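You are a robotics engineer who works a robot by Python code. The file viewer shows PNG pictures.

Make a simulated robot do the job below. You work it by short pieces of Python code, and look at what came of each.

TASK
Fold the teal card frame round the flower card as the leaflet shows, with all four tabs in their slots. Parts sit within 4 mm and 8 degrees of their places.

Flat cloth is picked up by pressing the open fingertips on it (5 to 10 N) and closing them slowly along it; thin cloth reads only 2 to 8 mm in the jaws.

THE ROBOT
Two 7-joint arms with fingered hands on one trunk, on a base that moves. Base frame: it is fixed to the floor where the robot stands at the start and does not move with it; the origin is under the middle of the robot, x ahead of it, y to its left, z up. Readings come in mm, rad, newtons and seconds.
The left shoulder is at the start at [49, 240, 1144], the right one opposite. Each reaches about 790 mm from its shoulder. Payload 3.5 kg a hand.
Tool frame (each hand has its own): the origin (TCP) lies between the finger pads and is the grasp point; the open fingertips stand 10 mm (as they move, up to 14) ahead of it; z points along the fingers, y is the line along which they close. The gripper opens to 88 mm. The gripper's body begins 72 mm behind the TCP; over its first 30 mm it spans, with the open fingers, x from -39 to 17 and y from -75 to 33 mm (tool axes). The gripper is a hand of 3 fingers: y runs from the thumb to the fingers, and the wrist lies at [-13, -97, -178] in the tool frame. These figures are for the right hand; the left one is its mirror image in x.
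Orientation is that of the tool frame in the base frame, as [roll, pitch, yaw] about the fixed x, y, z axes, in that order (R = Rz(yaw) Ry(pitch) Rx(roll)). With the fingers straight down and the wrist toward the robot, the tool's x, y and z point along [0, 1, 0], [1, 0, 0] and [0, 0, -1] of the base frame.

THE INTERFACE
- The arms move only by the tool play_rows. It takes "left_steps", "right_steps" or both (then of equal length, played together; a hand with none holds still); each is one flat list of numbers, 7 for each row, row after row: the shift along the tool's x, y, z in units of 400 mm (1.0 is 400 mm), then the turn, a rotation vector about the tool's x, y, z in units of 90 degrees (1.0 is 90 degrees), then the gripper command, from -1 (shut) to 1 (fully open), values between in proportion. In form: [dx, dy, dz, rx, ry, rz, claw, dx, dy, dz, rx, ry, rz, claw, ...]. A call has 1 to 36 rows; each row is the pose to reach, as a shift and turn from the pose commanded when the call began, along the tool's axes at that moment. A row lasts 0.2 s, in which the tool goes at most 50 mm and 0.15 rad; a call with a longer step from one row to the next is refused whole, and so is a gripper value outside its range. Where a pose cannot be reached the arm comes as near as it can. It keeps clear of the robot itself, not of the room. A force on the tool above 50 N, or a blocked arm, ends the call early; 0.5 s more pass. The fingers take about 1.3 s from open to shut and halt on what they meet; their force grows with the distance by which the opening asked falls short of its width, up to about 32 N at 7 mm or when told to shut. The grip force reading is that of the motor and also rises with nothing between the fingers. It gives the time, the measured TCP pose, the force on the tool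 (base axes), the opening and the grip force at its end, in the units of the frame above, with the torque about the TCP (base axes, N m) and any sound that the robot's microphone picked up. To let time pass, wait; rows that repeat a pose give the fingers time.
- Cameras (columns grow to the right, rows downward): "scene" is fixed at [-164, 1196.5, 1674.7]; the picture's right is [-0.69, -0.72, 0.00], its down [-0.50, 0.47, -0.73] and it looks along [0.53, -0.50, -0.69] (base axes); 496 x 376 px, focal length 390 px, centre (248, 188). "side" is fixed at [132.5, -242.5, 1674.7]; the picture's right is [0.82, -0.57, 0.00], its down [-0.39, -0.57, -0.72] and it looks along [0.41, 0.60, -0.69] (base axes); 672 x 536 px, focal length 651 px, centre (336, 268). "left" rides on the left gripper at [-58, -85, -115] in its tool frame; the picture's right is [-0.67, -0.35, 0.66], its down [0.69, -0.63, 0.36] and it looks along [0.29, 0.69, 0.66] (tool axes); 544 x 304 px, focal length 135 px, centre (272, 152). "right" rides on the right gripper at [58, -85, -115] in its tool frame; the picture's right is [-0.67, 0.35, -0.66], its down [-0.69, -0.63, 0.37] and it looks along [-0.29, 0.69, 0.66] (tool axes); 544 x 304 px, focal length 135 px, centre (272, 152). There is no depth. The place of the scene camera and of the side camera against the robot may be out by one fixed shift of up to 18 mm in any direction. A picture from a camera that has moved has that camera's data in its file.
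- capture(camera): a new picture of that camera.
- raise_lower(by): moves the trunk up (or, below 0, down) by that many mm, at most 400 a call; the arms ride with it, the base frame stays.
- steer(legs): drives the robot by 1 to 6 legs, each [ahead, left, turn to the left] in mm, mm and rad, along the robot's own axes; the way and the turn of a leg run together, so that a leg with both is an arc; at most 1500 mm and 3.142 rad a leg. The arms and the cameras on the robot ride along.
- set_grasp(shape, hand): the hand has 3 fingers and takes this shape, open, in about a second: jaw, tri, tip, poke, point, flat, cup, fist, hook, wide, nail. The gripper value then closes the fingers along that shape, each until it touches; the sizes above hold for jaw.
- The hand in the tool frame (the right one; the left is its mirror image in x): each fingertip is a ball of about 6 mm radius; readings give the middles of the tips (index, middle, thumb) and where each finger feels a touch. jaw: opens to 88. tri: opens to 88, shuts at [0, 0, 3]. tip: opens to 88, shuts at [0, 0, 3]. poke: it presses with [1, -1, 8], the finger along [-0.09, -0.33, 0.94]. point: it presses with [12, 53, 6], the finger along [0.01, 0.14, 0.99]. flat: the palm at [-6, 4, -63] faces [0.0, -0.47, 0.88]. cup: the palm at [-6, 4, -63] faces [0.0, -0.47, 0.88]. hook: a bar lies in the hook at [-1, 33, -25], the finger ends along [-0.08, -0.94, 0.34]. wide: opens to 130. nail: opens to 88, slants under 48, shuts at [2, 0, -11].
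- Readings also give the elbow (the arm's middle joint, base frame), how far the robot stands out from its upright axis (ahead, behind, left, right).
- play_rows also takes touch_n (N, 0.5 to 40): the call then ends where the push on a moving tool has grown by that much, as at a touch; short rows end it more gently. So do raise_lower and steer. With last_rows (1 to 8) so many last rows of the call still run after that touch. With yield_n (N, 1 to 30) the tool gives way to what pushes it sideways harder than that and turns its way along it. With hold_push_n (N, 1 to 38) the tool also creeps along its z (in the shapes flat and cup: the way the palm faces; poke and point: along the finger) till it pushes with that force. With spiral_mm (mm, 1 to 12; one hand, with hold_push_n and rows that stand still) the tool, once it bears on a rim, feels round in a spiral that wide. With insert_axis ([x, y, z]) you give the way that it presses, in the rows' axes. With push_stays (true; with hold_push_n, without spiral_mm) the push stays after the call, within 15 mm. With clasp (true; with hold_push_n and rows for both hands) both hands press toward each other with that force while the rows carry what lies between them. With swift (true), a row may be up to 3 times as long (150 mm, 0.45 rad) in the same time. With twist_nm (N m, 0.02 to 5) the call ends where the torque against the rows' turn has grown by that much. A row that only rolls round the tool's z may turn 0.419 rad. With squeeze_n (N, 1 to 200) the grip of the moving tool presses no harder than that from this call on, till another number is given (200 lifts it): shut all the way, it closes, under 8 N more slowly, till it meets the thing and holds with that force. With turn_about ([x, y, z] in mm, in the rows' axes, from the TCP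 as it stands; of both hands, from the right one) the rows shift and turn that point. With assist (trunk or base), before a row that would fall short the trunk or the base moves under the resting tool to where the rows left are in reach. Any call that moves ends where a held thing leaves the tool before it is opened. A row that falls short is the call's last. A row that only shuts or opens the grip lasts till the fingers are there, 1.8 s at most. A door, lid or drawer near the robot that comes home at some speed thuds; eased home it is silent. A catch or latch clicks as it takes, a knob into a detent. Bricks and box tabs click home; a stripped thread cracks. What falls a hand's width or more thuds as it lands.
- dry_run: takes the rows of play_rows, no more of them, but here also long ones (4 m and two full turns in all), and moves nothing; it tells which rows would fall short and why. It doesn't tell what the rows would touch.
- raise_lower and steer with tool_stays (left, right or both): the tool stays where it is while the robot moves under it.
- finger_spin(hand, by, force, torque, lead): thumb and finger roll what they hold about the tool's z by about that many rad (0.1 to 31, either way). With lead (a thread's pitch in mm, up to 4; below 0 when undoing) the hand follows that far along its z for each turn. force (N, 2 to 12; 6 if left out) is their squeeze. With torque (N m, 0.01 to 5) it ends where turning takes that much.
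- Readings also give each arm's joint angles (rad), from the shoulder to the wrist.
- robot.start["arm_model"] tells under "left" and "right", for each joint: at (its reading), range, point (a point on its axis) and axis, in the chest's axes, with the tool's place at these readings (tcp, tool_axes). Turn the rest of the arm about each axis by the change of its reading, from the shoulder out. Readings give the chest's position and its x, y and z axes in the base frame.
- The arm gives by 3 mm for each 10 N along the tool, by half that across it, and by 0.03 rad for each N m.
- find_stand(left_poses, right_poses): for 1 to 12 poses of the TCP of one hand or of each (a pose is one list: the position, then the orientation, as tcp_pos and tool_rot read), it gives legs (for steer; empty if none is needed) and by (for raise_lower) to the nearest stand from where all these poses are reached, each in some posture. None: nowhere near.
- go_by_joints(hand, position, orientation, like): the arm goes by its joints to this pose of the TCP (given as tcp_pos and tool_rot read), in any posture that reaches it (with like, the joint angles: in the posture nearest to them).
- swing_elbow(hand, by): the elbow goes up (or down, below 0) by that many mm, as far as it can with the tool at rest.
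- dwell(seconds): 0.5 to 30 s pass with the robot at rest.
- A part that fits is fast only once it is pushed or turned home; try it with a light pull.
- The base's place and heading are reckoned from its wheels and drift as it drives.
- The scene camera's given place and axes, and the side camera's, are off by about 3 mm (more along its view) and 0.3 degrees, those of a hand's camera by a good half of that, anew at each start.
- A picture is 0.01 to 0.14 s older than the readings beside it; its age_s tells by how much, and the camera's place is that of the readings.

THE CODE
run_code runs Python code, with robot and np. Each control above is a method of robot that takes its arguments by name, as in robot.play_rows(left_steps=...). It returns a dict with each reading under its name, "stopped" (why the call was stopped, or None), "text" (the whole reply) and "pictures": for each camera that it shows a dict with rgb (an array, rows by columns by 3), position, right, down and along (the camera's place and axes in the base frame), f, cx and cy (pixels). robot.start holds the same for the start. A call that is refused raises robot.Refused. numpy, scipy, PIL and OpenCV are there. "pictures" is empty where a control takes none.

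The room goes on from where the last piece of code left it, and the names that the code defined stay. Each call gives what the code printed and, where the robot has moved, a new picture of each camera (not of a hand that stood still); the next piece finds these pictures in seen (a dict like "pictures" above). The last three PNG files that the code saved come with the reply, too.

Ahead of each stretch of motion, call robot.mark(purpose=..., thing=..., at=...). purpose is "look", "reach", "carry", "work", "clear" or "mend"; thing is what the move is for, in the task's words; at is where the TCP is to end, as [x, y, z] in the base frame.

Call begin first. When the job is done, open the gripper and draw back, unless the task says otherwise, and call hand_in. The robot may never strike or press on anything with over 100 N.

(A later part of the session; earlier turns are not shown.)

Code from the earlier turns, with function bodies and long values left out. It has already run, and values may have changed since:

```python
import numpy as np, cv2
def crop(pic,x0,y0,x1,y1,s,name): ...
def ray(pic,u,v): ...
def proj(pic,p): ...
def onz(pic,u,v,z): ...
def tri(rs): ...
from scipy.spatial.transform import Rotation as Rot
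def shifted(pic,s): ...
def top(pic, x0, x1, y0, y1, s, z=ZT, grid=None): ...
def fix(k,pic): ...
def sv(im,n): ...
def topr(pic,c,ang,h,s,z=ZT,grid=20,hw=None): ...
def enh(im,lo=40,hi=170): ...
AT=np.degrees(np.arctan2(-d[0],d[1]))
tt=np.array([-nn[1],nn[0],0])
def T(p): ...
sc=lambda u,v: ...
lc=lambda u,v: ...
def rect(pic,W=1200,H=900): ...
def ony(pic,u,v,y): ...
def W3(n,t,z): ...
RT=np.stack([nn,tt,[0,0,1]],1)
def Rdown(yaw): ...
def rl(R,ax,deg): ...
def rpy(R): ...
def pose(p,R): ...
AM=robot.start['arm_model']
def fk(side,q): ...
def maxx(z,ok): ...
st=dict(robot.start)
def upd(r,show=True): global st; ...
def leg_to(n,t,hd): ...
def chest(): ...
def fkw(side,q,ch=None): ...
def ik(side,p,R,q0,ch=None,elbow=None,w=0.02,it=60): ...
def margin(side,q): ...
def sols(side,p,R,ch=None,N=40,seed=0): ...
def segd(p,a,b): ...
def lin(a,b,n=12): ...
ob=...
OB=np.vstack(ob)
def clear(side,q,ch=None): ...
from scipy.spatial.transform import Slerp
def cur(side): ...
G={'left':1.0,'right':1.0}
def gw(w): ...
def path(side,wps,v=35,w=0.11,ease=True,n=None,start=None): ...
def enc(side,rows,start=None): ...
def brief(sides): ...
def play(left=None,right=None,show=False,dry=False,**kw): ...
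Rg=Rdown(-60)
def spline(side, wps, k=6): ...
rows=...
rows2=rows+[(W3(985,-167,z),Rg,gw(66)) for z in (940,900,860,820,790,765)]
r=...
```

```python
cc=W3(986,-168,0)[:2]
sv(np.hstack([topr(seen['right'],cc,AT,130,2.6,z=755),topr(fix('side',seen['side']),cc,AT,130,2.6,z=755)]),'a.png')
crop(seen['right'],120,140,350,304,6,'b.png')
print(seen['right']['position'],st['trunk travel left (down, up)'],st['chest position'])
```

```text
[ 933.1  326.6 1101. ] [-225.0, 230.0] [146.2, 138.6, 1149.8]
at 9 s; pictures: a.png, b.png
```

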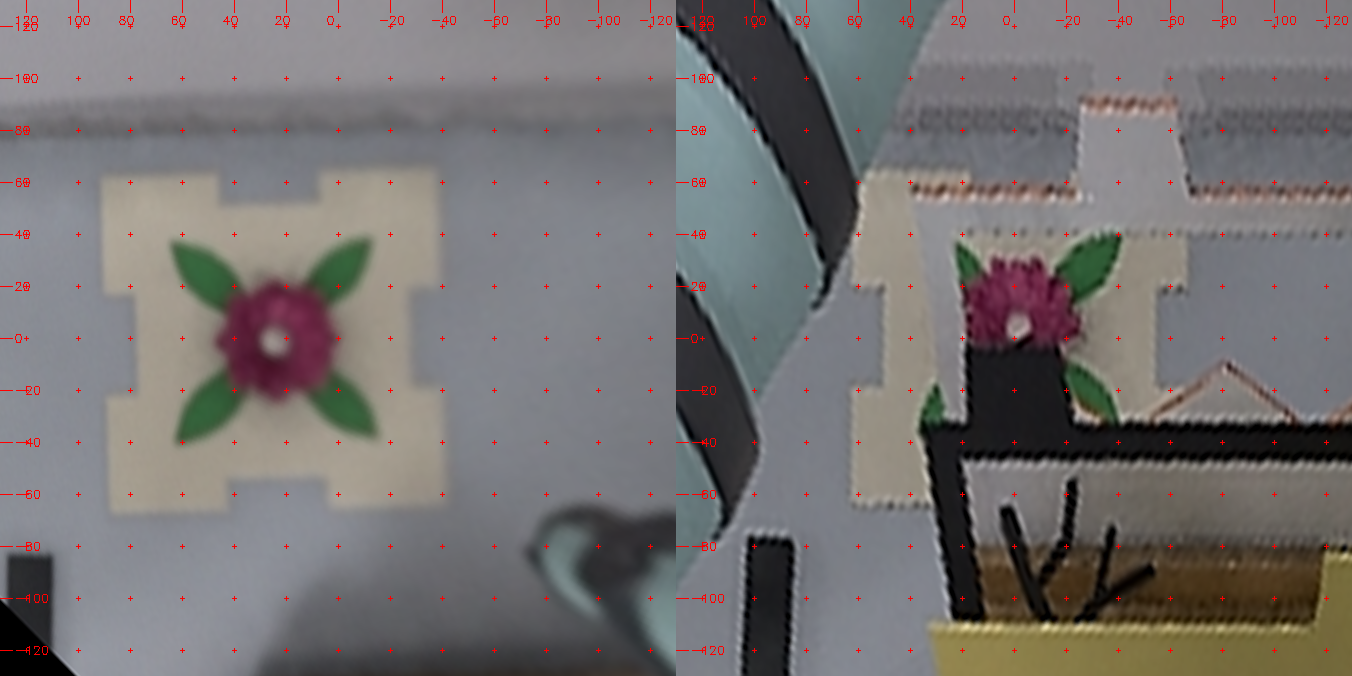

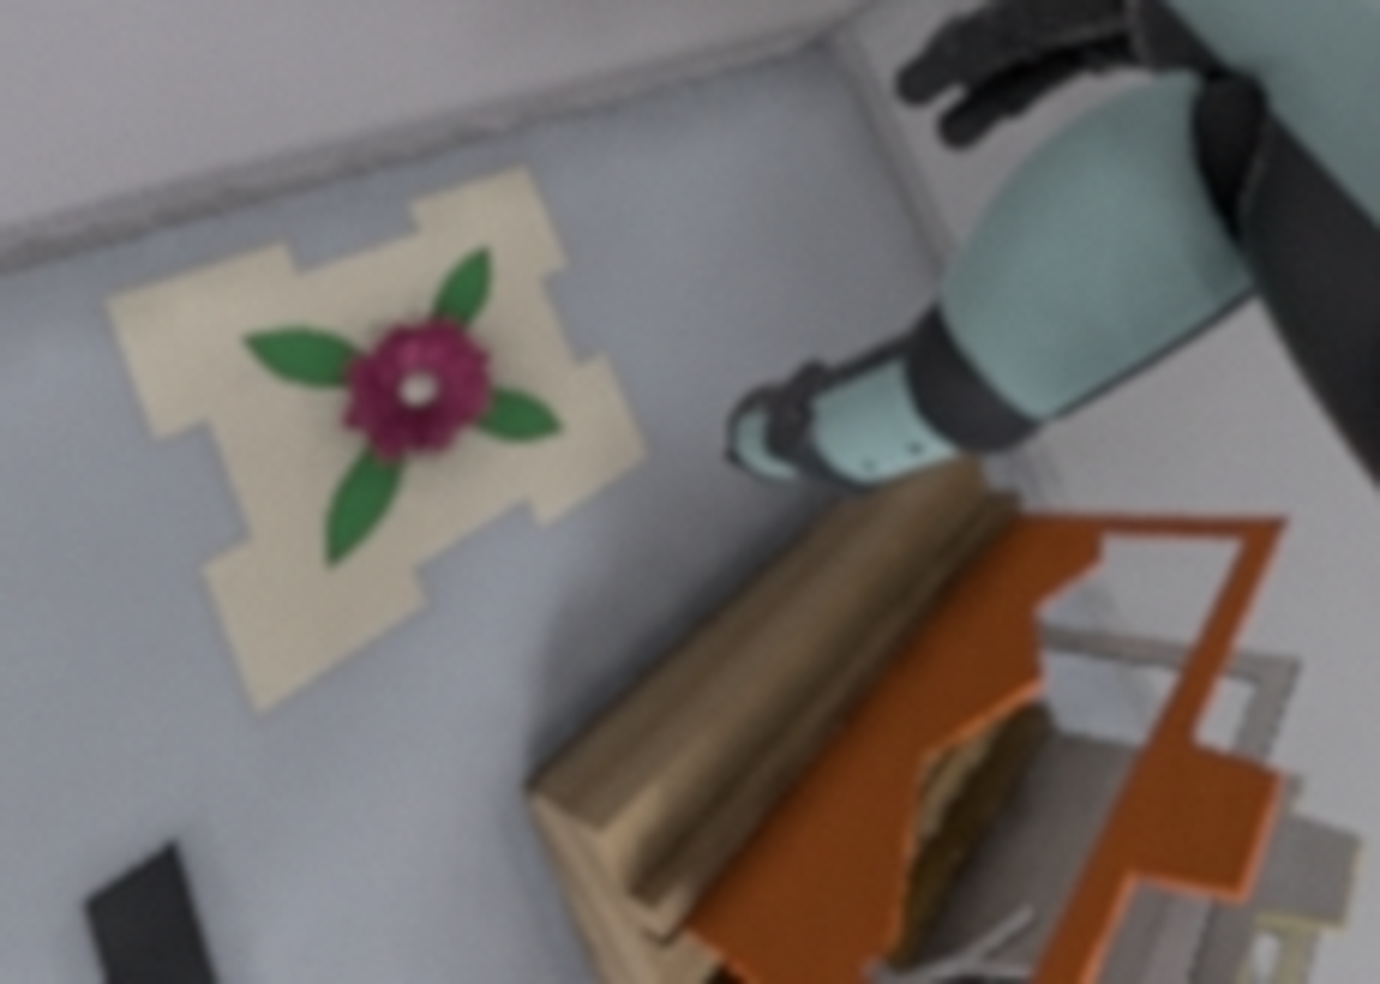

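```python
OB=OB+tt*22
robot.mark(purpose='reach',thing='flower card',at=W3(984.7,-143.3,766).tolist())
rows=path('right',spline('right',[(W3(985,-143,930),Rg,None),(W3(984.7,-143.3,800),Rg,None)]),v=28)
r=play(right=rows);print(clear('right',st['right_joint angles']),st['right_fingertips'])
pic=robot.capture(camera='right')['pictures']['right']
cc=W3(984.7,-143.3,0)[:2]
sv(topr(pic,cc,AT,80,5,z=755,grid=10),'a.png');crop(pic,120,80,380,304,5,'b.png')
```

```text
t 11.6 stopped: None []
right T [ 983.9 -143.2  800.1] F [ 0.6 -0.1 -1.8] w 65.4 gf 0.0 elb [ 703. -110. 1155.] q [1.185, 1.504, -2.037, 1.004, -1.868, 1.009, -1.478]
[166, 52, 69, 80] [[6.3, 39.8, 2.6], [-10.0, 38.7, 2.9], [0.1, -40.1, 1.3]]
at 12 s; pictures: scene, right, side, a.png, b.png
```

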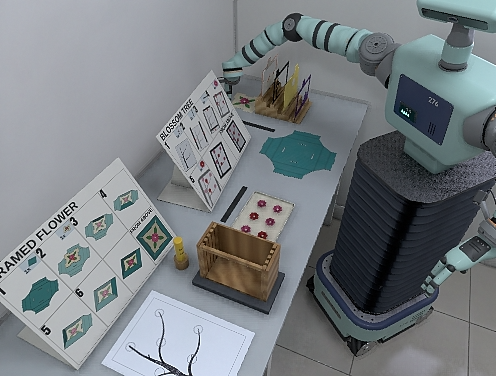

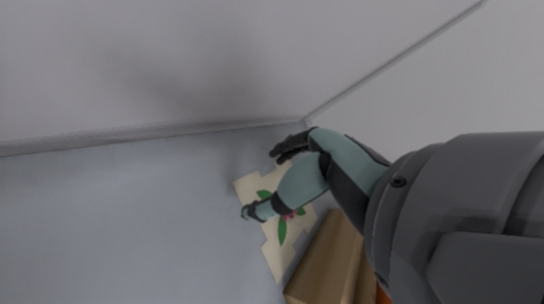

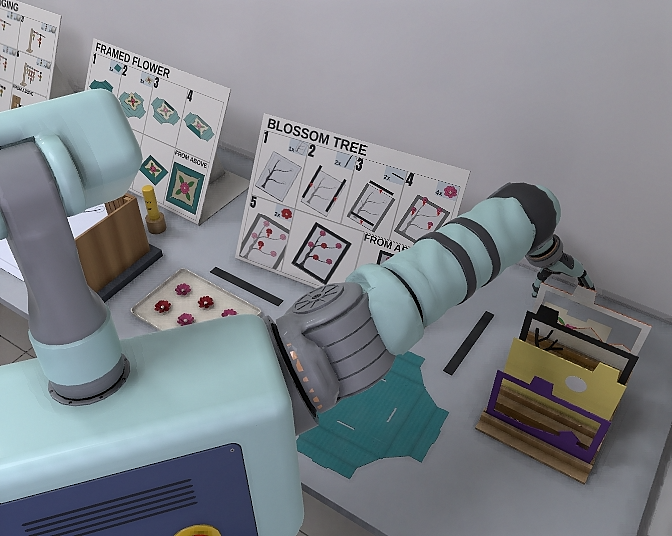

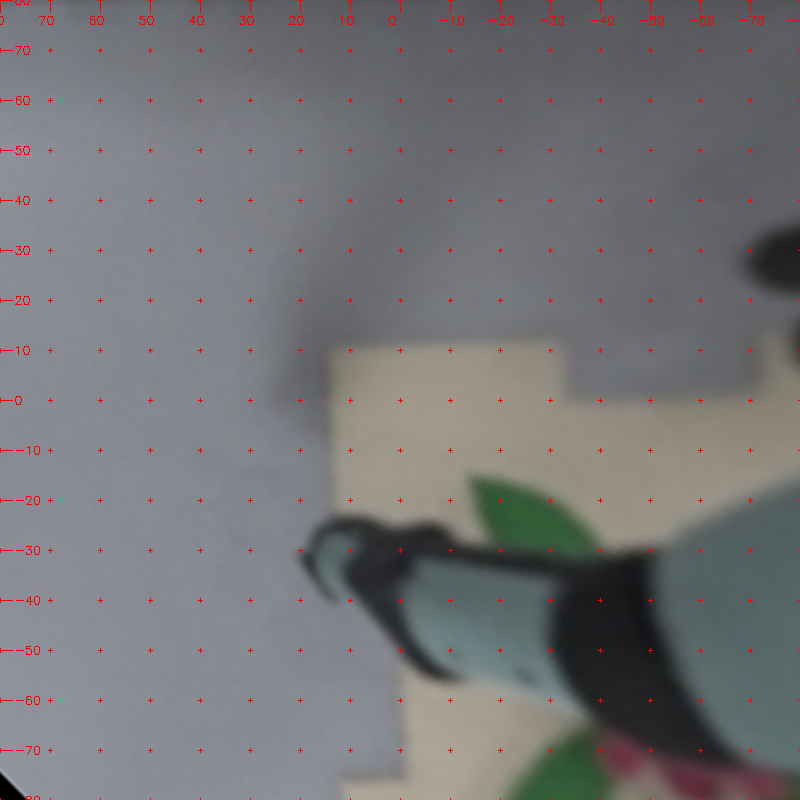

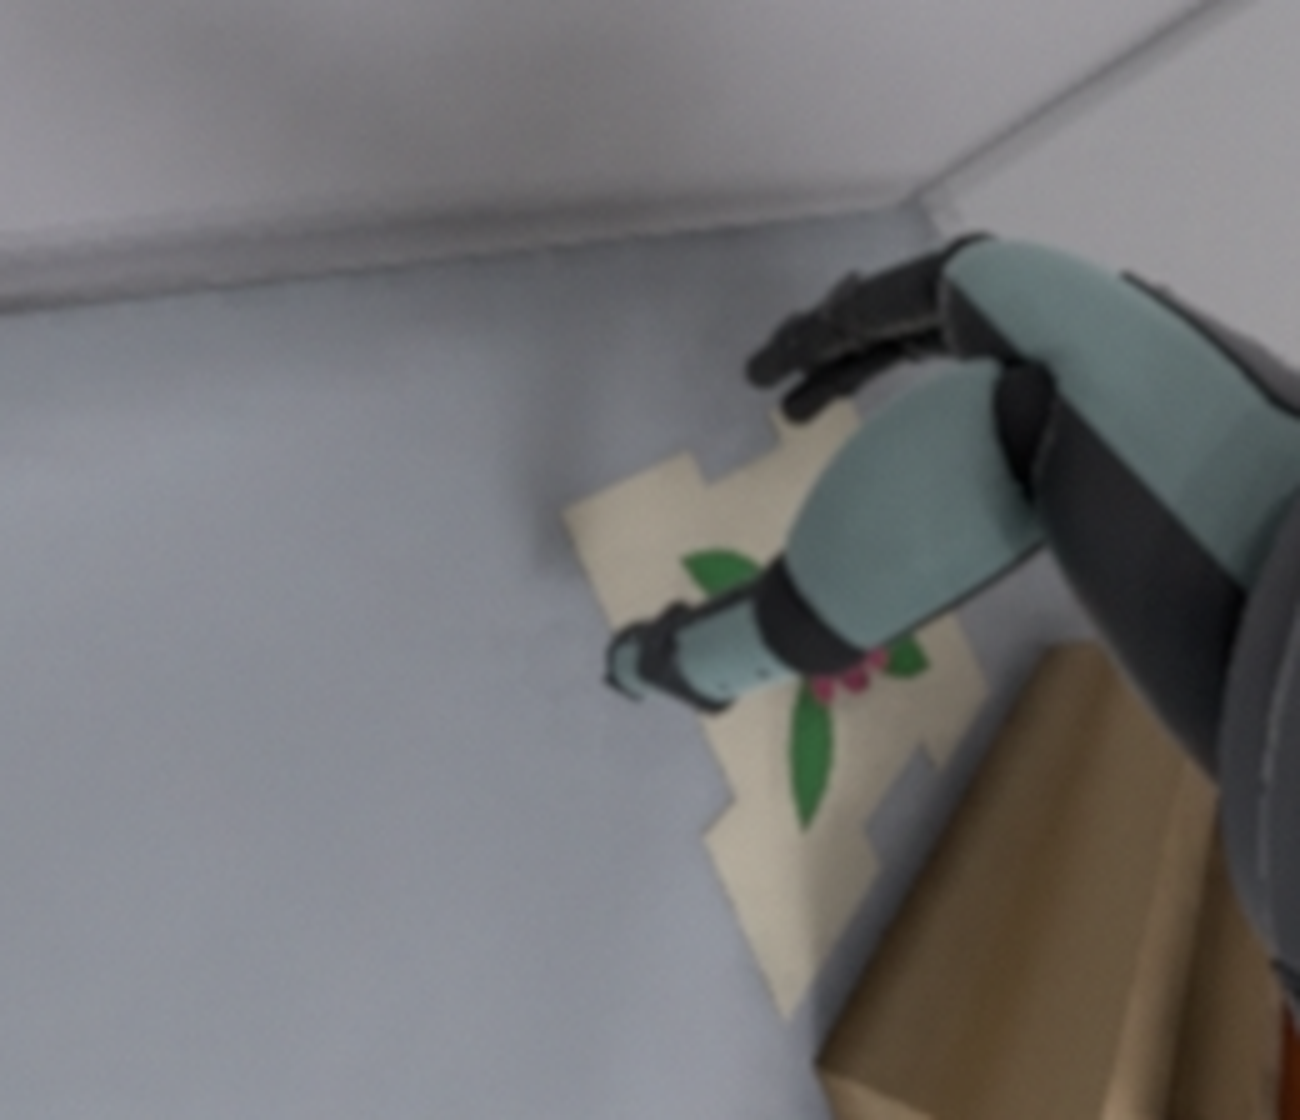

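```python
pic=robot.capture(camera='right')['pictures']['right']
cc=W3(930,-195,0)[:2]
sv(topr(pic,cc,AT,110,4,z=755,grid=10),'a.png')
sd=robot.capture(camera='side')['pictures']['side'];crop(sd,440,170,672,490,4,'b.png')
s2=robot.capture(camera='scene')['pictures']['scene'];crop(s2,200,0,340,140,7,'c.png')
for uv in [(564,512),(690,450),(708,487),(781,440),(703,835),(735,800),(786,1022),(880,862),(866,825),(922,745),(936,768),(990,690)]:
    print(uv,T(onz(pic,120+uv[0]/5,80+uv[1]/5,755)))
print(T(onz(pic,120+815/5,80+1062/5,754)))
```

```text
(564, 512) [ 994.44 -129.9   755.  ]
(690, 450) [ 996.58 -176.14  755.  ]
(708, 487) [ 984.07 -176.93  755.  ]
(781, 440) [ 987.55 -215.58  755.  ]
(703, 835) [ 908.73 -132.06  755.  ]
(735, 800) [ 909.09 -144.07  755.  ]
(786, 1022) [ 861.68 -133.85  755.  ]
(880, 862) [ 864.62 -180.95  755.  ]
(866, 825) [ 875.17 -181.62  755.  ]
(922, 745) [ 875.89 -218.23  755.  ]
(936, 768) [ 866.79 -219.96  755.  ]
(990, 690) [ 866.52 -266.82  755.  ]
[ 848.34 -137.57  754.  ]
at 12 s; pictures: a.png, b.png, c.png
```

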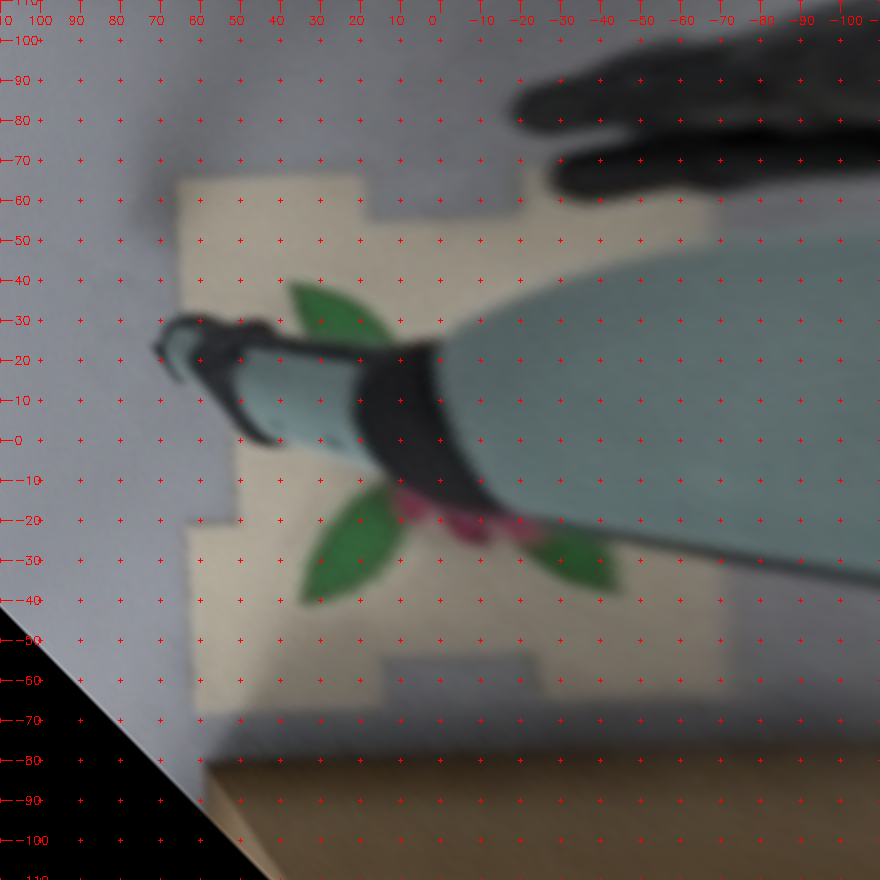

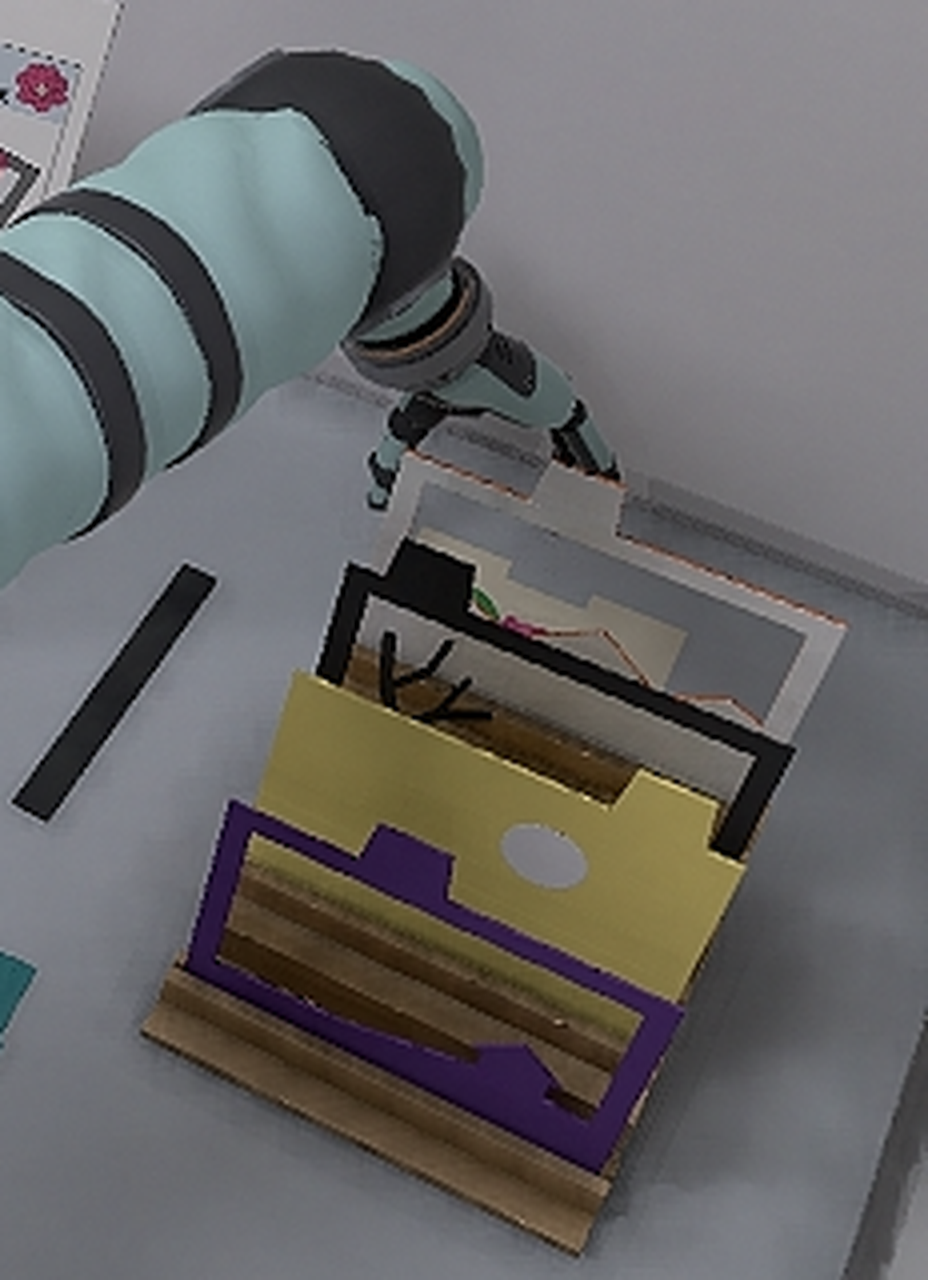

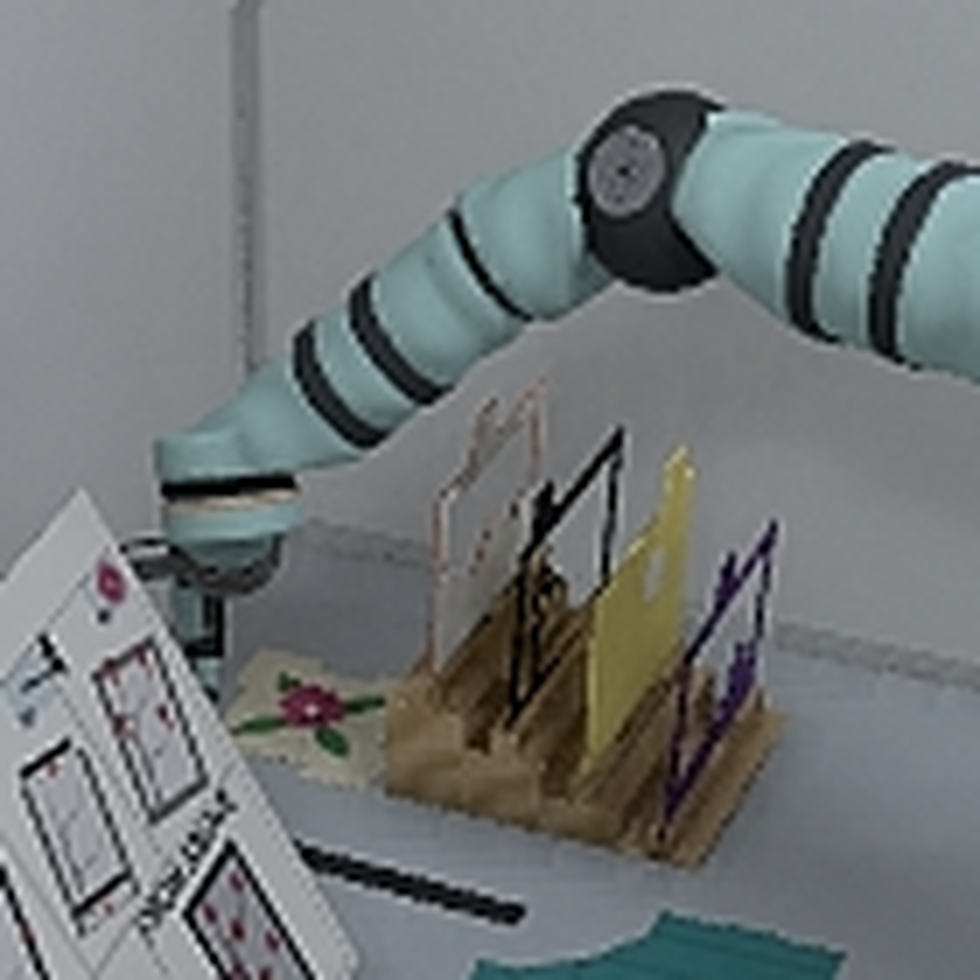

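```python
q0=np.array(st['right_joint angles']);el=np.array(st['right_elbow'])
for beta in (75,90,100,110,120):
    for e_ in (el,el+W3(0,-60,-30)):
        q,e=ik('right',W3(932,-195,766),Rdown(-beta),q0,elbow=e_)
        print(beta,round(e,1),q,T(fkw('right',q)[2][3]).round(),clear('right',q))
```

```text
75 0.0 [ 1.2   1.5  -2.28  1.09 -1.7   0.95 -1.21] [ 702. -115. 1157.] [164, 4, 27, 122]
75 0.0 [ 0.78  1.56 -1.58  1.1  -2.04  1.18 -1.29] [ 688. -155. 1137.] [144, -4, 27, 122]
90 0.0 [ 1.1   1.43 -2.14  0.9  -1.59  1.18 -1.27] [ 704. -106. 1134.] [146, 16, 46, 142]
90 0.0 [ 0.77  1.47 -1.52  0.91 -1.99  1.38 -1.31] [ 693. -139. 1116.] [126, 7, 46, 142]
100 0.0 [ 1.03  1.36 -2.07  0.73 -1.53  1.34 -1.32] [ 704.  -98. 1113.] [132, 20, 55, 155]
100 0.0 [ 0.79  1.39 -1.52  0.74 -1.94  1.51 -1.34] [ 696. -123. 1099.] [114, 12, 55, 155]
110 0.0 [ 0.95  1.26 -2.    0.47 -1.48  1.53 -1.41] [ 700.  -84. 1080.] [114, 19, 60, 166]
110 0.0 [ 0.83  1.27 -1.61  0.47 -1.83  1.63 -1.42] [ 697.  -95. 1074.] [105, 14, 60, 166]
120 13.0 [ 0.85  1.08 -2.18  0.06 -1.22  1.78 -1.59] [ 685.  -68. 1027.] [85, 10, 53, 165]
120 12.5 [ 0.85  1.08 -2.12  0.06 -1.28  1.78 -1.58] [ 685.  -67. 1027.] [85, 10, 53, 165]
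at 12 s; pictures: none, as the robot has not moved
```

```python
pic_prev=pic
Rg=Rdown(-97)
robot.mark(purpose='reach',thing='flower card',at=W3(932,-195,767).tolist())
rows=path('right',[(W3(933,-195,800),Rg,None)],v=20,w=0.1)
r=play(right=rows);print(clear('right',st['right_joint angles']))
pic=robot.capture(camera='right')['pictures']['right']
sv(topr(pic,cc,AT,110,4,z=755,grid=10),'a.png');crop(pic,120,80,380,304,5,'b.png')
s2=robot.capture(camera='scene')['pictures']['scene'];crop(s2,200,0,340,140,7,'c.png')
```

```text
t 13.6 stopped: None []
right T [ 932.9 -194.8  799. ] F [ 0.3 -0.   0.3] w 65.4 gf 0.0 elb [ 703. -117. 1152.] q [1.166, 1.504, -2.105, 0.922, -1.648, 1.344, -1.292]
[158, 40, 53, 152]
at 14 s; pictures: scene, right, side, a.png, b.png, c.png
```

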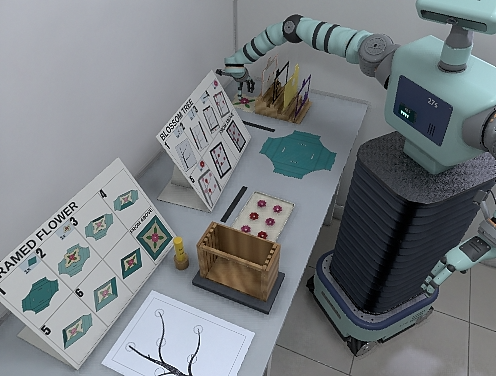

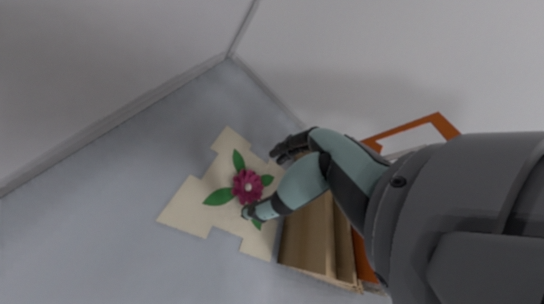

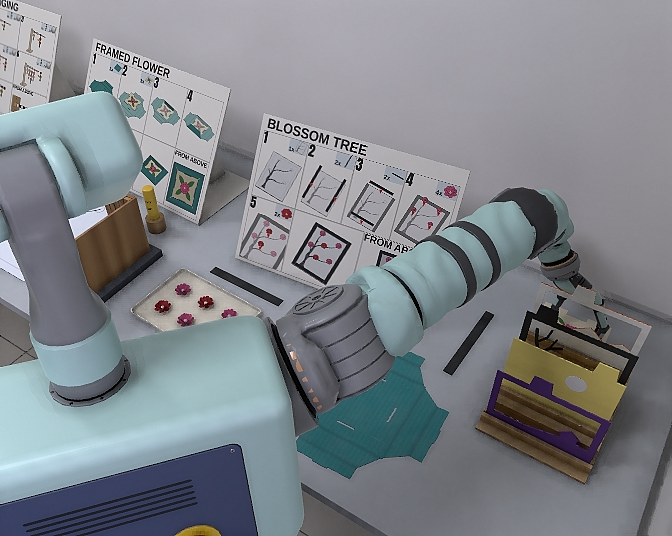

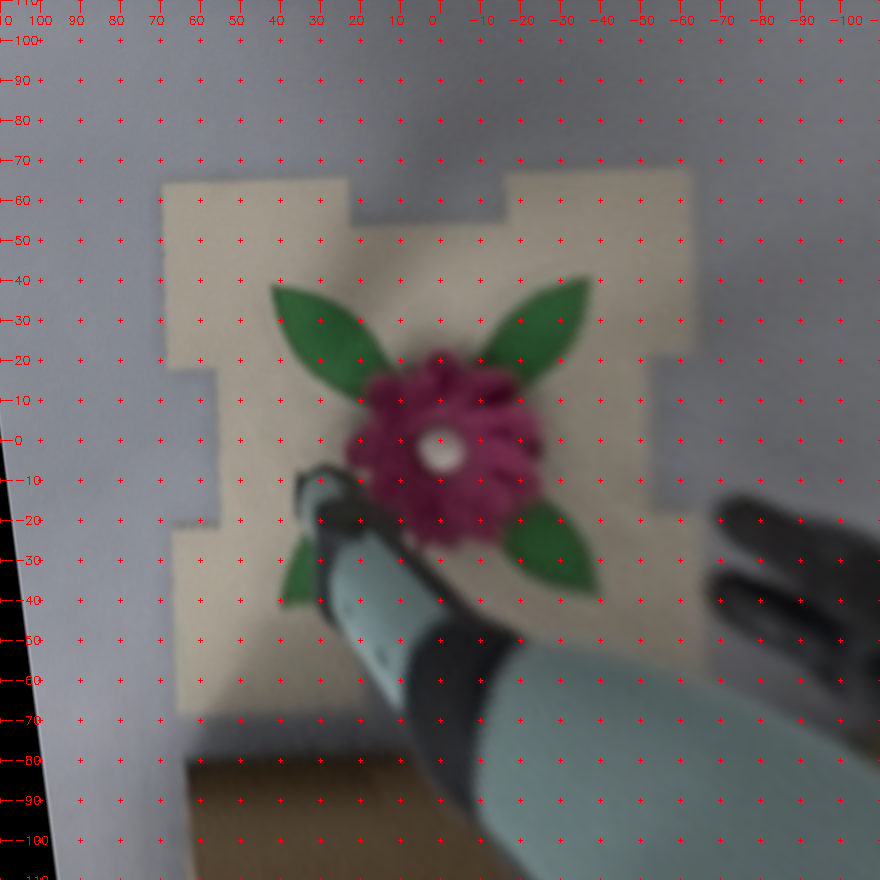

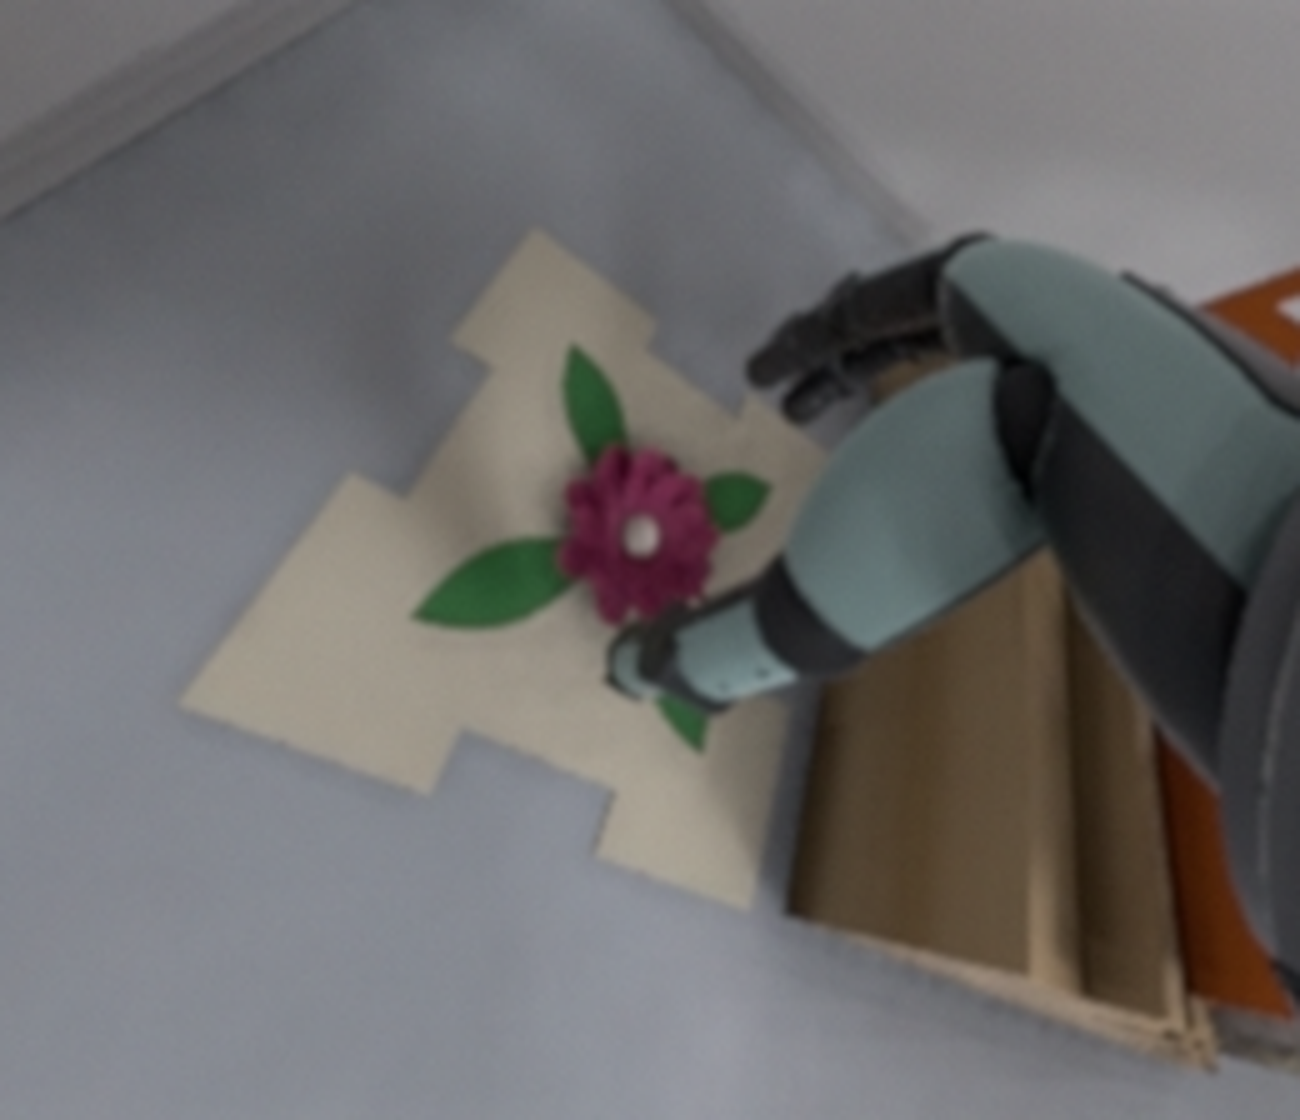

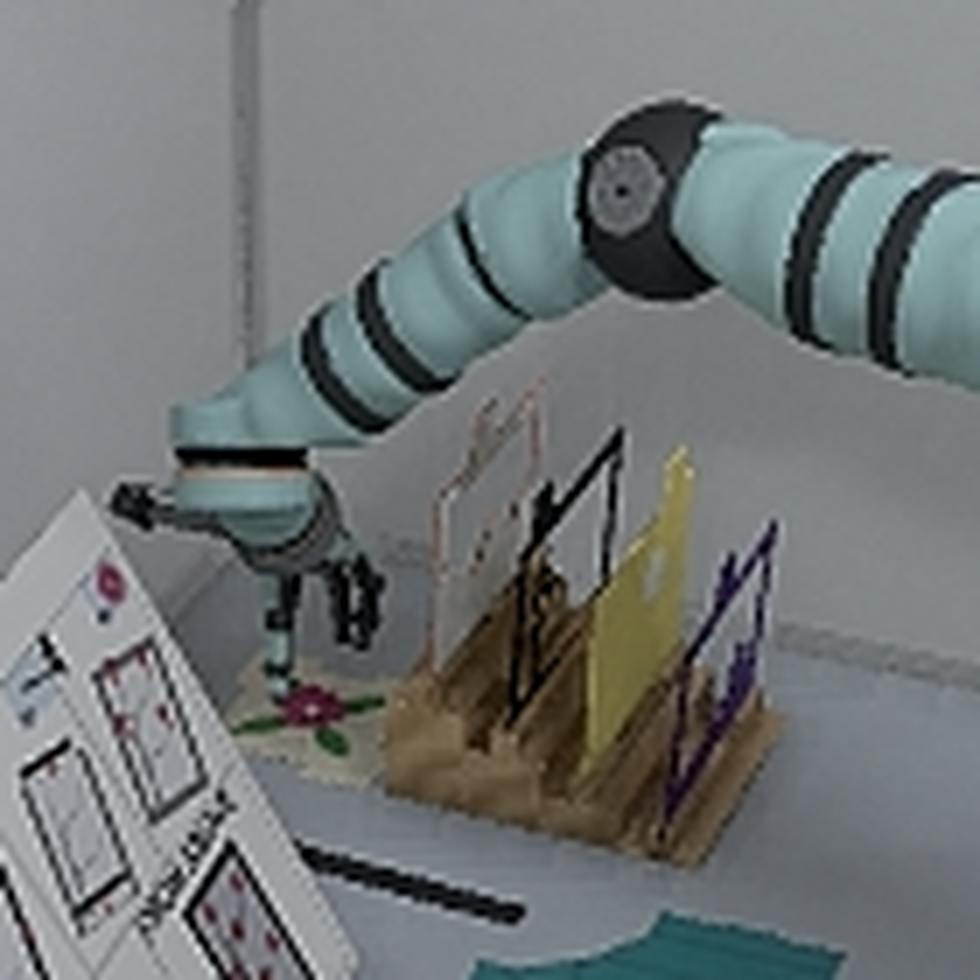

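```python
rows=path('right',[(W3(933.5,-190.5,783),Rg,gw(62))],v=10,ease=False)+[(W3(933.5,-190.5,z),Rg,gw(62)) for z in np.arange(780,761,-2.)]
r=play(right=rows,touch_n=2.5,show=True);brief(['right']);print(clear('right',st['right_joint angles']))
```

```text
clock: 16.5
left_tcp_pos: [-134.3, 619.4, 1030.5]
left_tool_rot: [-3.14, 0.0, 2.871]
left_contact_force: [0.1, -0.1, 0.4]
left_ft_torque: [0.03, 0.02, 0.05]
left_gripper_width: 87.5
left_grasp_force: 0.1
left_shape: jaw
left_fingertips: [[-4.5, 49.3, 2.2], [8.9, 50.3, 2.6], [0.0, -50.4, 0.6]]
left_joint angles: [-0.152, 1.506, 0.571, 2.218, 1.791, -1.529, 1.045]
left_elbow: [-363.5, 326.2, 1136.9]
right_tcp_pos: [934.6, 189.7, 770.1]
right_tool_rot: [3.134, -0.002, 0.281]
right_contact_force: [0.5, -0.2, 1.3]
right_ft_torque: [-0.05, 0.04, -0.02]
right_gripper_width: 61.3
right_grasp_force: 0.0
right_shape: jaw
right_fingertips: [[4.5, 37.7, 3.0], [-9.2, 36.6, 3.0], [-0.5, -38.5, 1.9]]
right_touch: [-, [-8.4, 37.8, 9.7], -]
right_joint angles: [1.08, 1.414, -2.079, 0.824, -1.6, 1.311, -1.29]
right_elbow: [688.6, 182.6, 1124.0]
right joints allow a turn about the tool's z of: [0.175, -1.571]
trunk travel left (down, up): [-223.0, 231.0]
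robot x, y, heading: [144.3, 125.9, 1.303]
stands out: [466.0, 263.0, 608.0, 783.0]
chest position: [147.4, 140.0, 1145.4]
chest axes: [[0.264, 0.9537, -0.144], [-0.9638, 0.2668, 0.0002], [0.0387, 0.1388, 0.9896]]
stopped in row 11 (right hand): the force on the tool changed by as much as was asked; the commanded pose now lies on the row's line, as far along as the tool got
right T [ 934.5 -190.4  770.1] F [ 0.4 -0.4  1.3] w 61.3 gf 0.0 elb [ 705. -101. 1124.] q [1.08, 1.414, -2.079, 0.824, -1.6, 1.311, -1.29]
[138, 24, 54, 152]
at 17 s; pictures: scene, right, side
```

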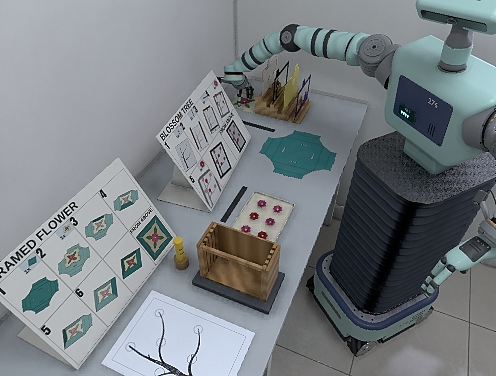

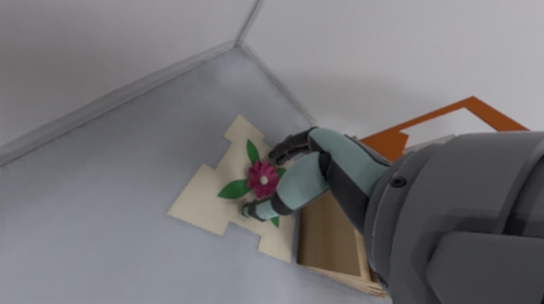

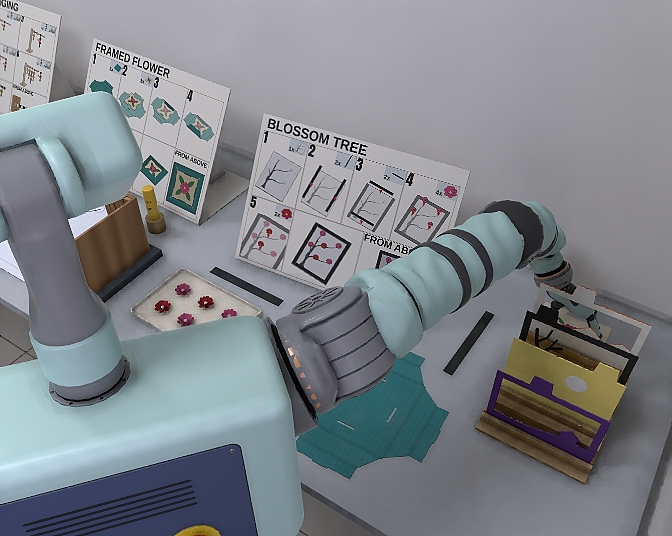

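```python
p,R=cur('right');pg=p+[0,0,0.8]
r=play(right=[(pg,R,gw(55)),(pg,R,-1),(pg,R,-1)],squeeze_n=8)
print(r.get('right_touch'),r['right_fingertips'])
pic=robot.capture(camera='right')['pictures']['right'];crop(pic,150,90,350,290,5,'a.png');picG0=pic;poseG0=cur('right')
```

```text
t 18.3 stopped: None [('left_mean force', [0.02, -0.05, 0.2]), ('right_mean force', [-0.26, 0.08, 0.78]), ('right_touch', [[3.5, 23.5, 3.4], [-8.9, 22.1, 1.9], [-0.2, -21.5, 3.4]])]
right T [ 934.3 -190.5  770.6] F [ 0.2 -0.1  0.1] w 38.3 gf 8.3 elb [ 706. -102. 1124.] q [1.082, 1.417, -2.079, 0.829, -1.6, 1.309, -1.288]
[[3.5, 23.5, 3.4], [-8.9, 22.1, 1.9], [-0.2, -21.5, 3.4]] [[7.0, 25.8, 4.2], [-8.5, 25.8, 2.9], [-0.2, -23.3, 1.7]]
at 18 s; pictures: scene, right, side, a.png
```

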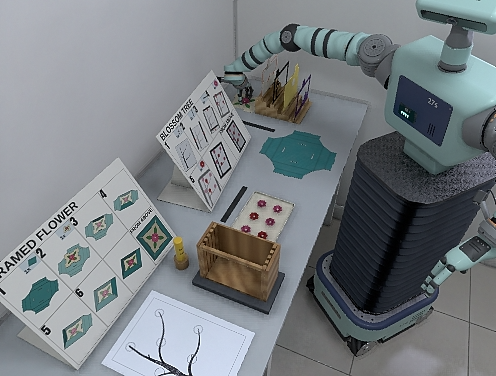

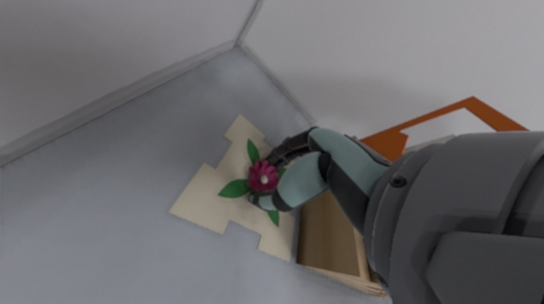

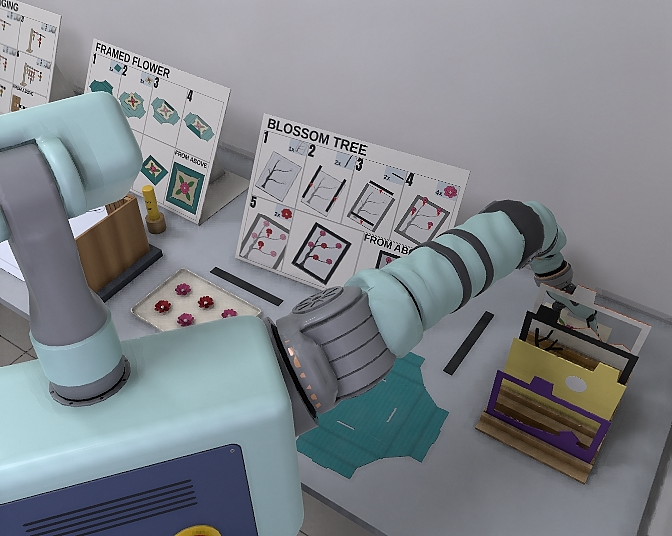

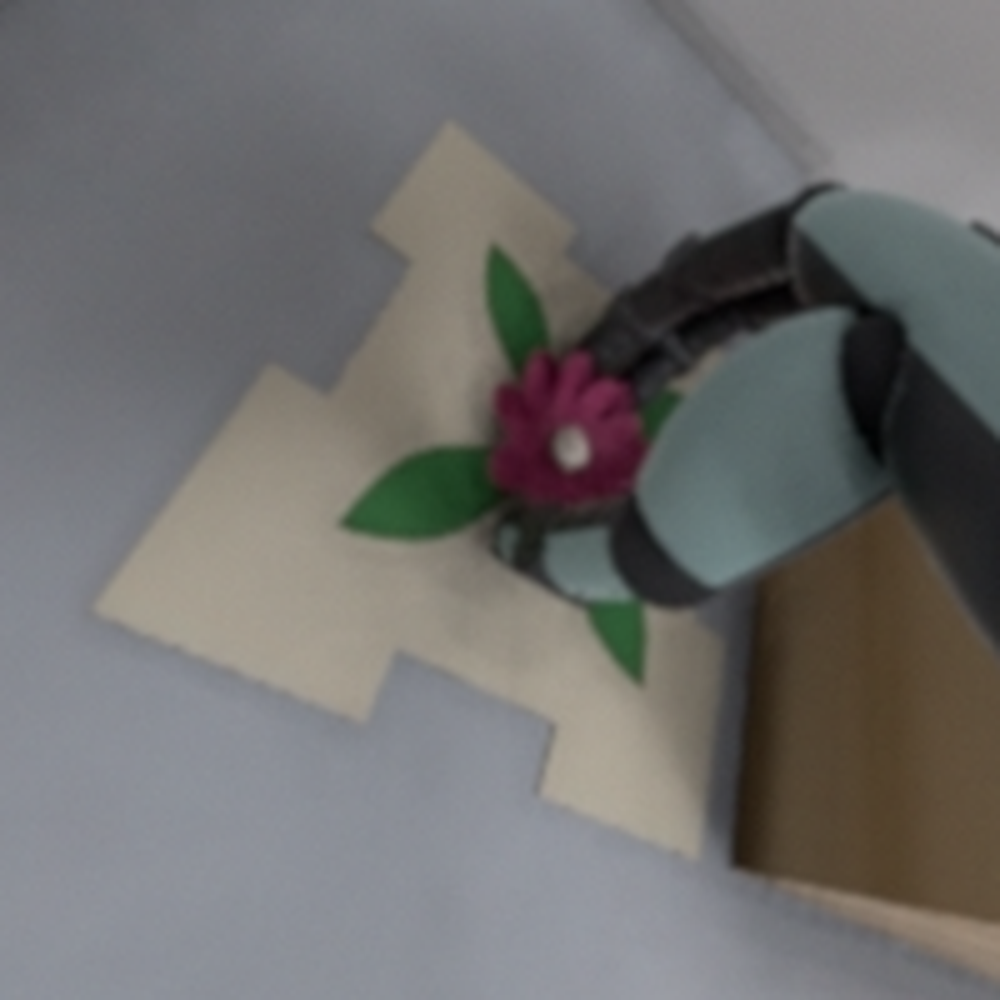

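```python
robot.mark(purpose='carry',thing='flower card',at=W3(603,30,775).tolist())
p,R=cur('right')
rows=path('right',spline('right',[(p+[0,0,20],R,None),(W3(952,-180,850),rl(R,'z',-8),None)]),v=16)
r=play(right=rows);print(r.get('right_touch'),clear('right',st['right_joint angles']))
pic=robot.capture(camera='right')['pictures']['right'];crop(pic,150,90,350,290,5,'a.png')
```

```text
t 20.3 stopped: None [('right_touch', [[3.7, 22.2, 4.1], [-8.6, 22.3, 2.7], [0.4, -20.4, 1.9]])]
right T [ 952.4 -180.9  850.9] F [-0.6  0.7 -0.4] w 38.3 gf 8.4 elb [ 697. -125. 1185.] q [1.337, 1.606, -2.121, 1.023, -1.824, 1.398, -1.388]
[[3.7, 22.2, 4.1], [-8.6, 22.3, 2.7], [0.4, -20.4, 1.9]] [188, 82, 65, 137]
at 20 s; pictures: scene, right, side, a.png
```

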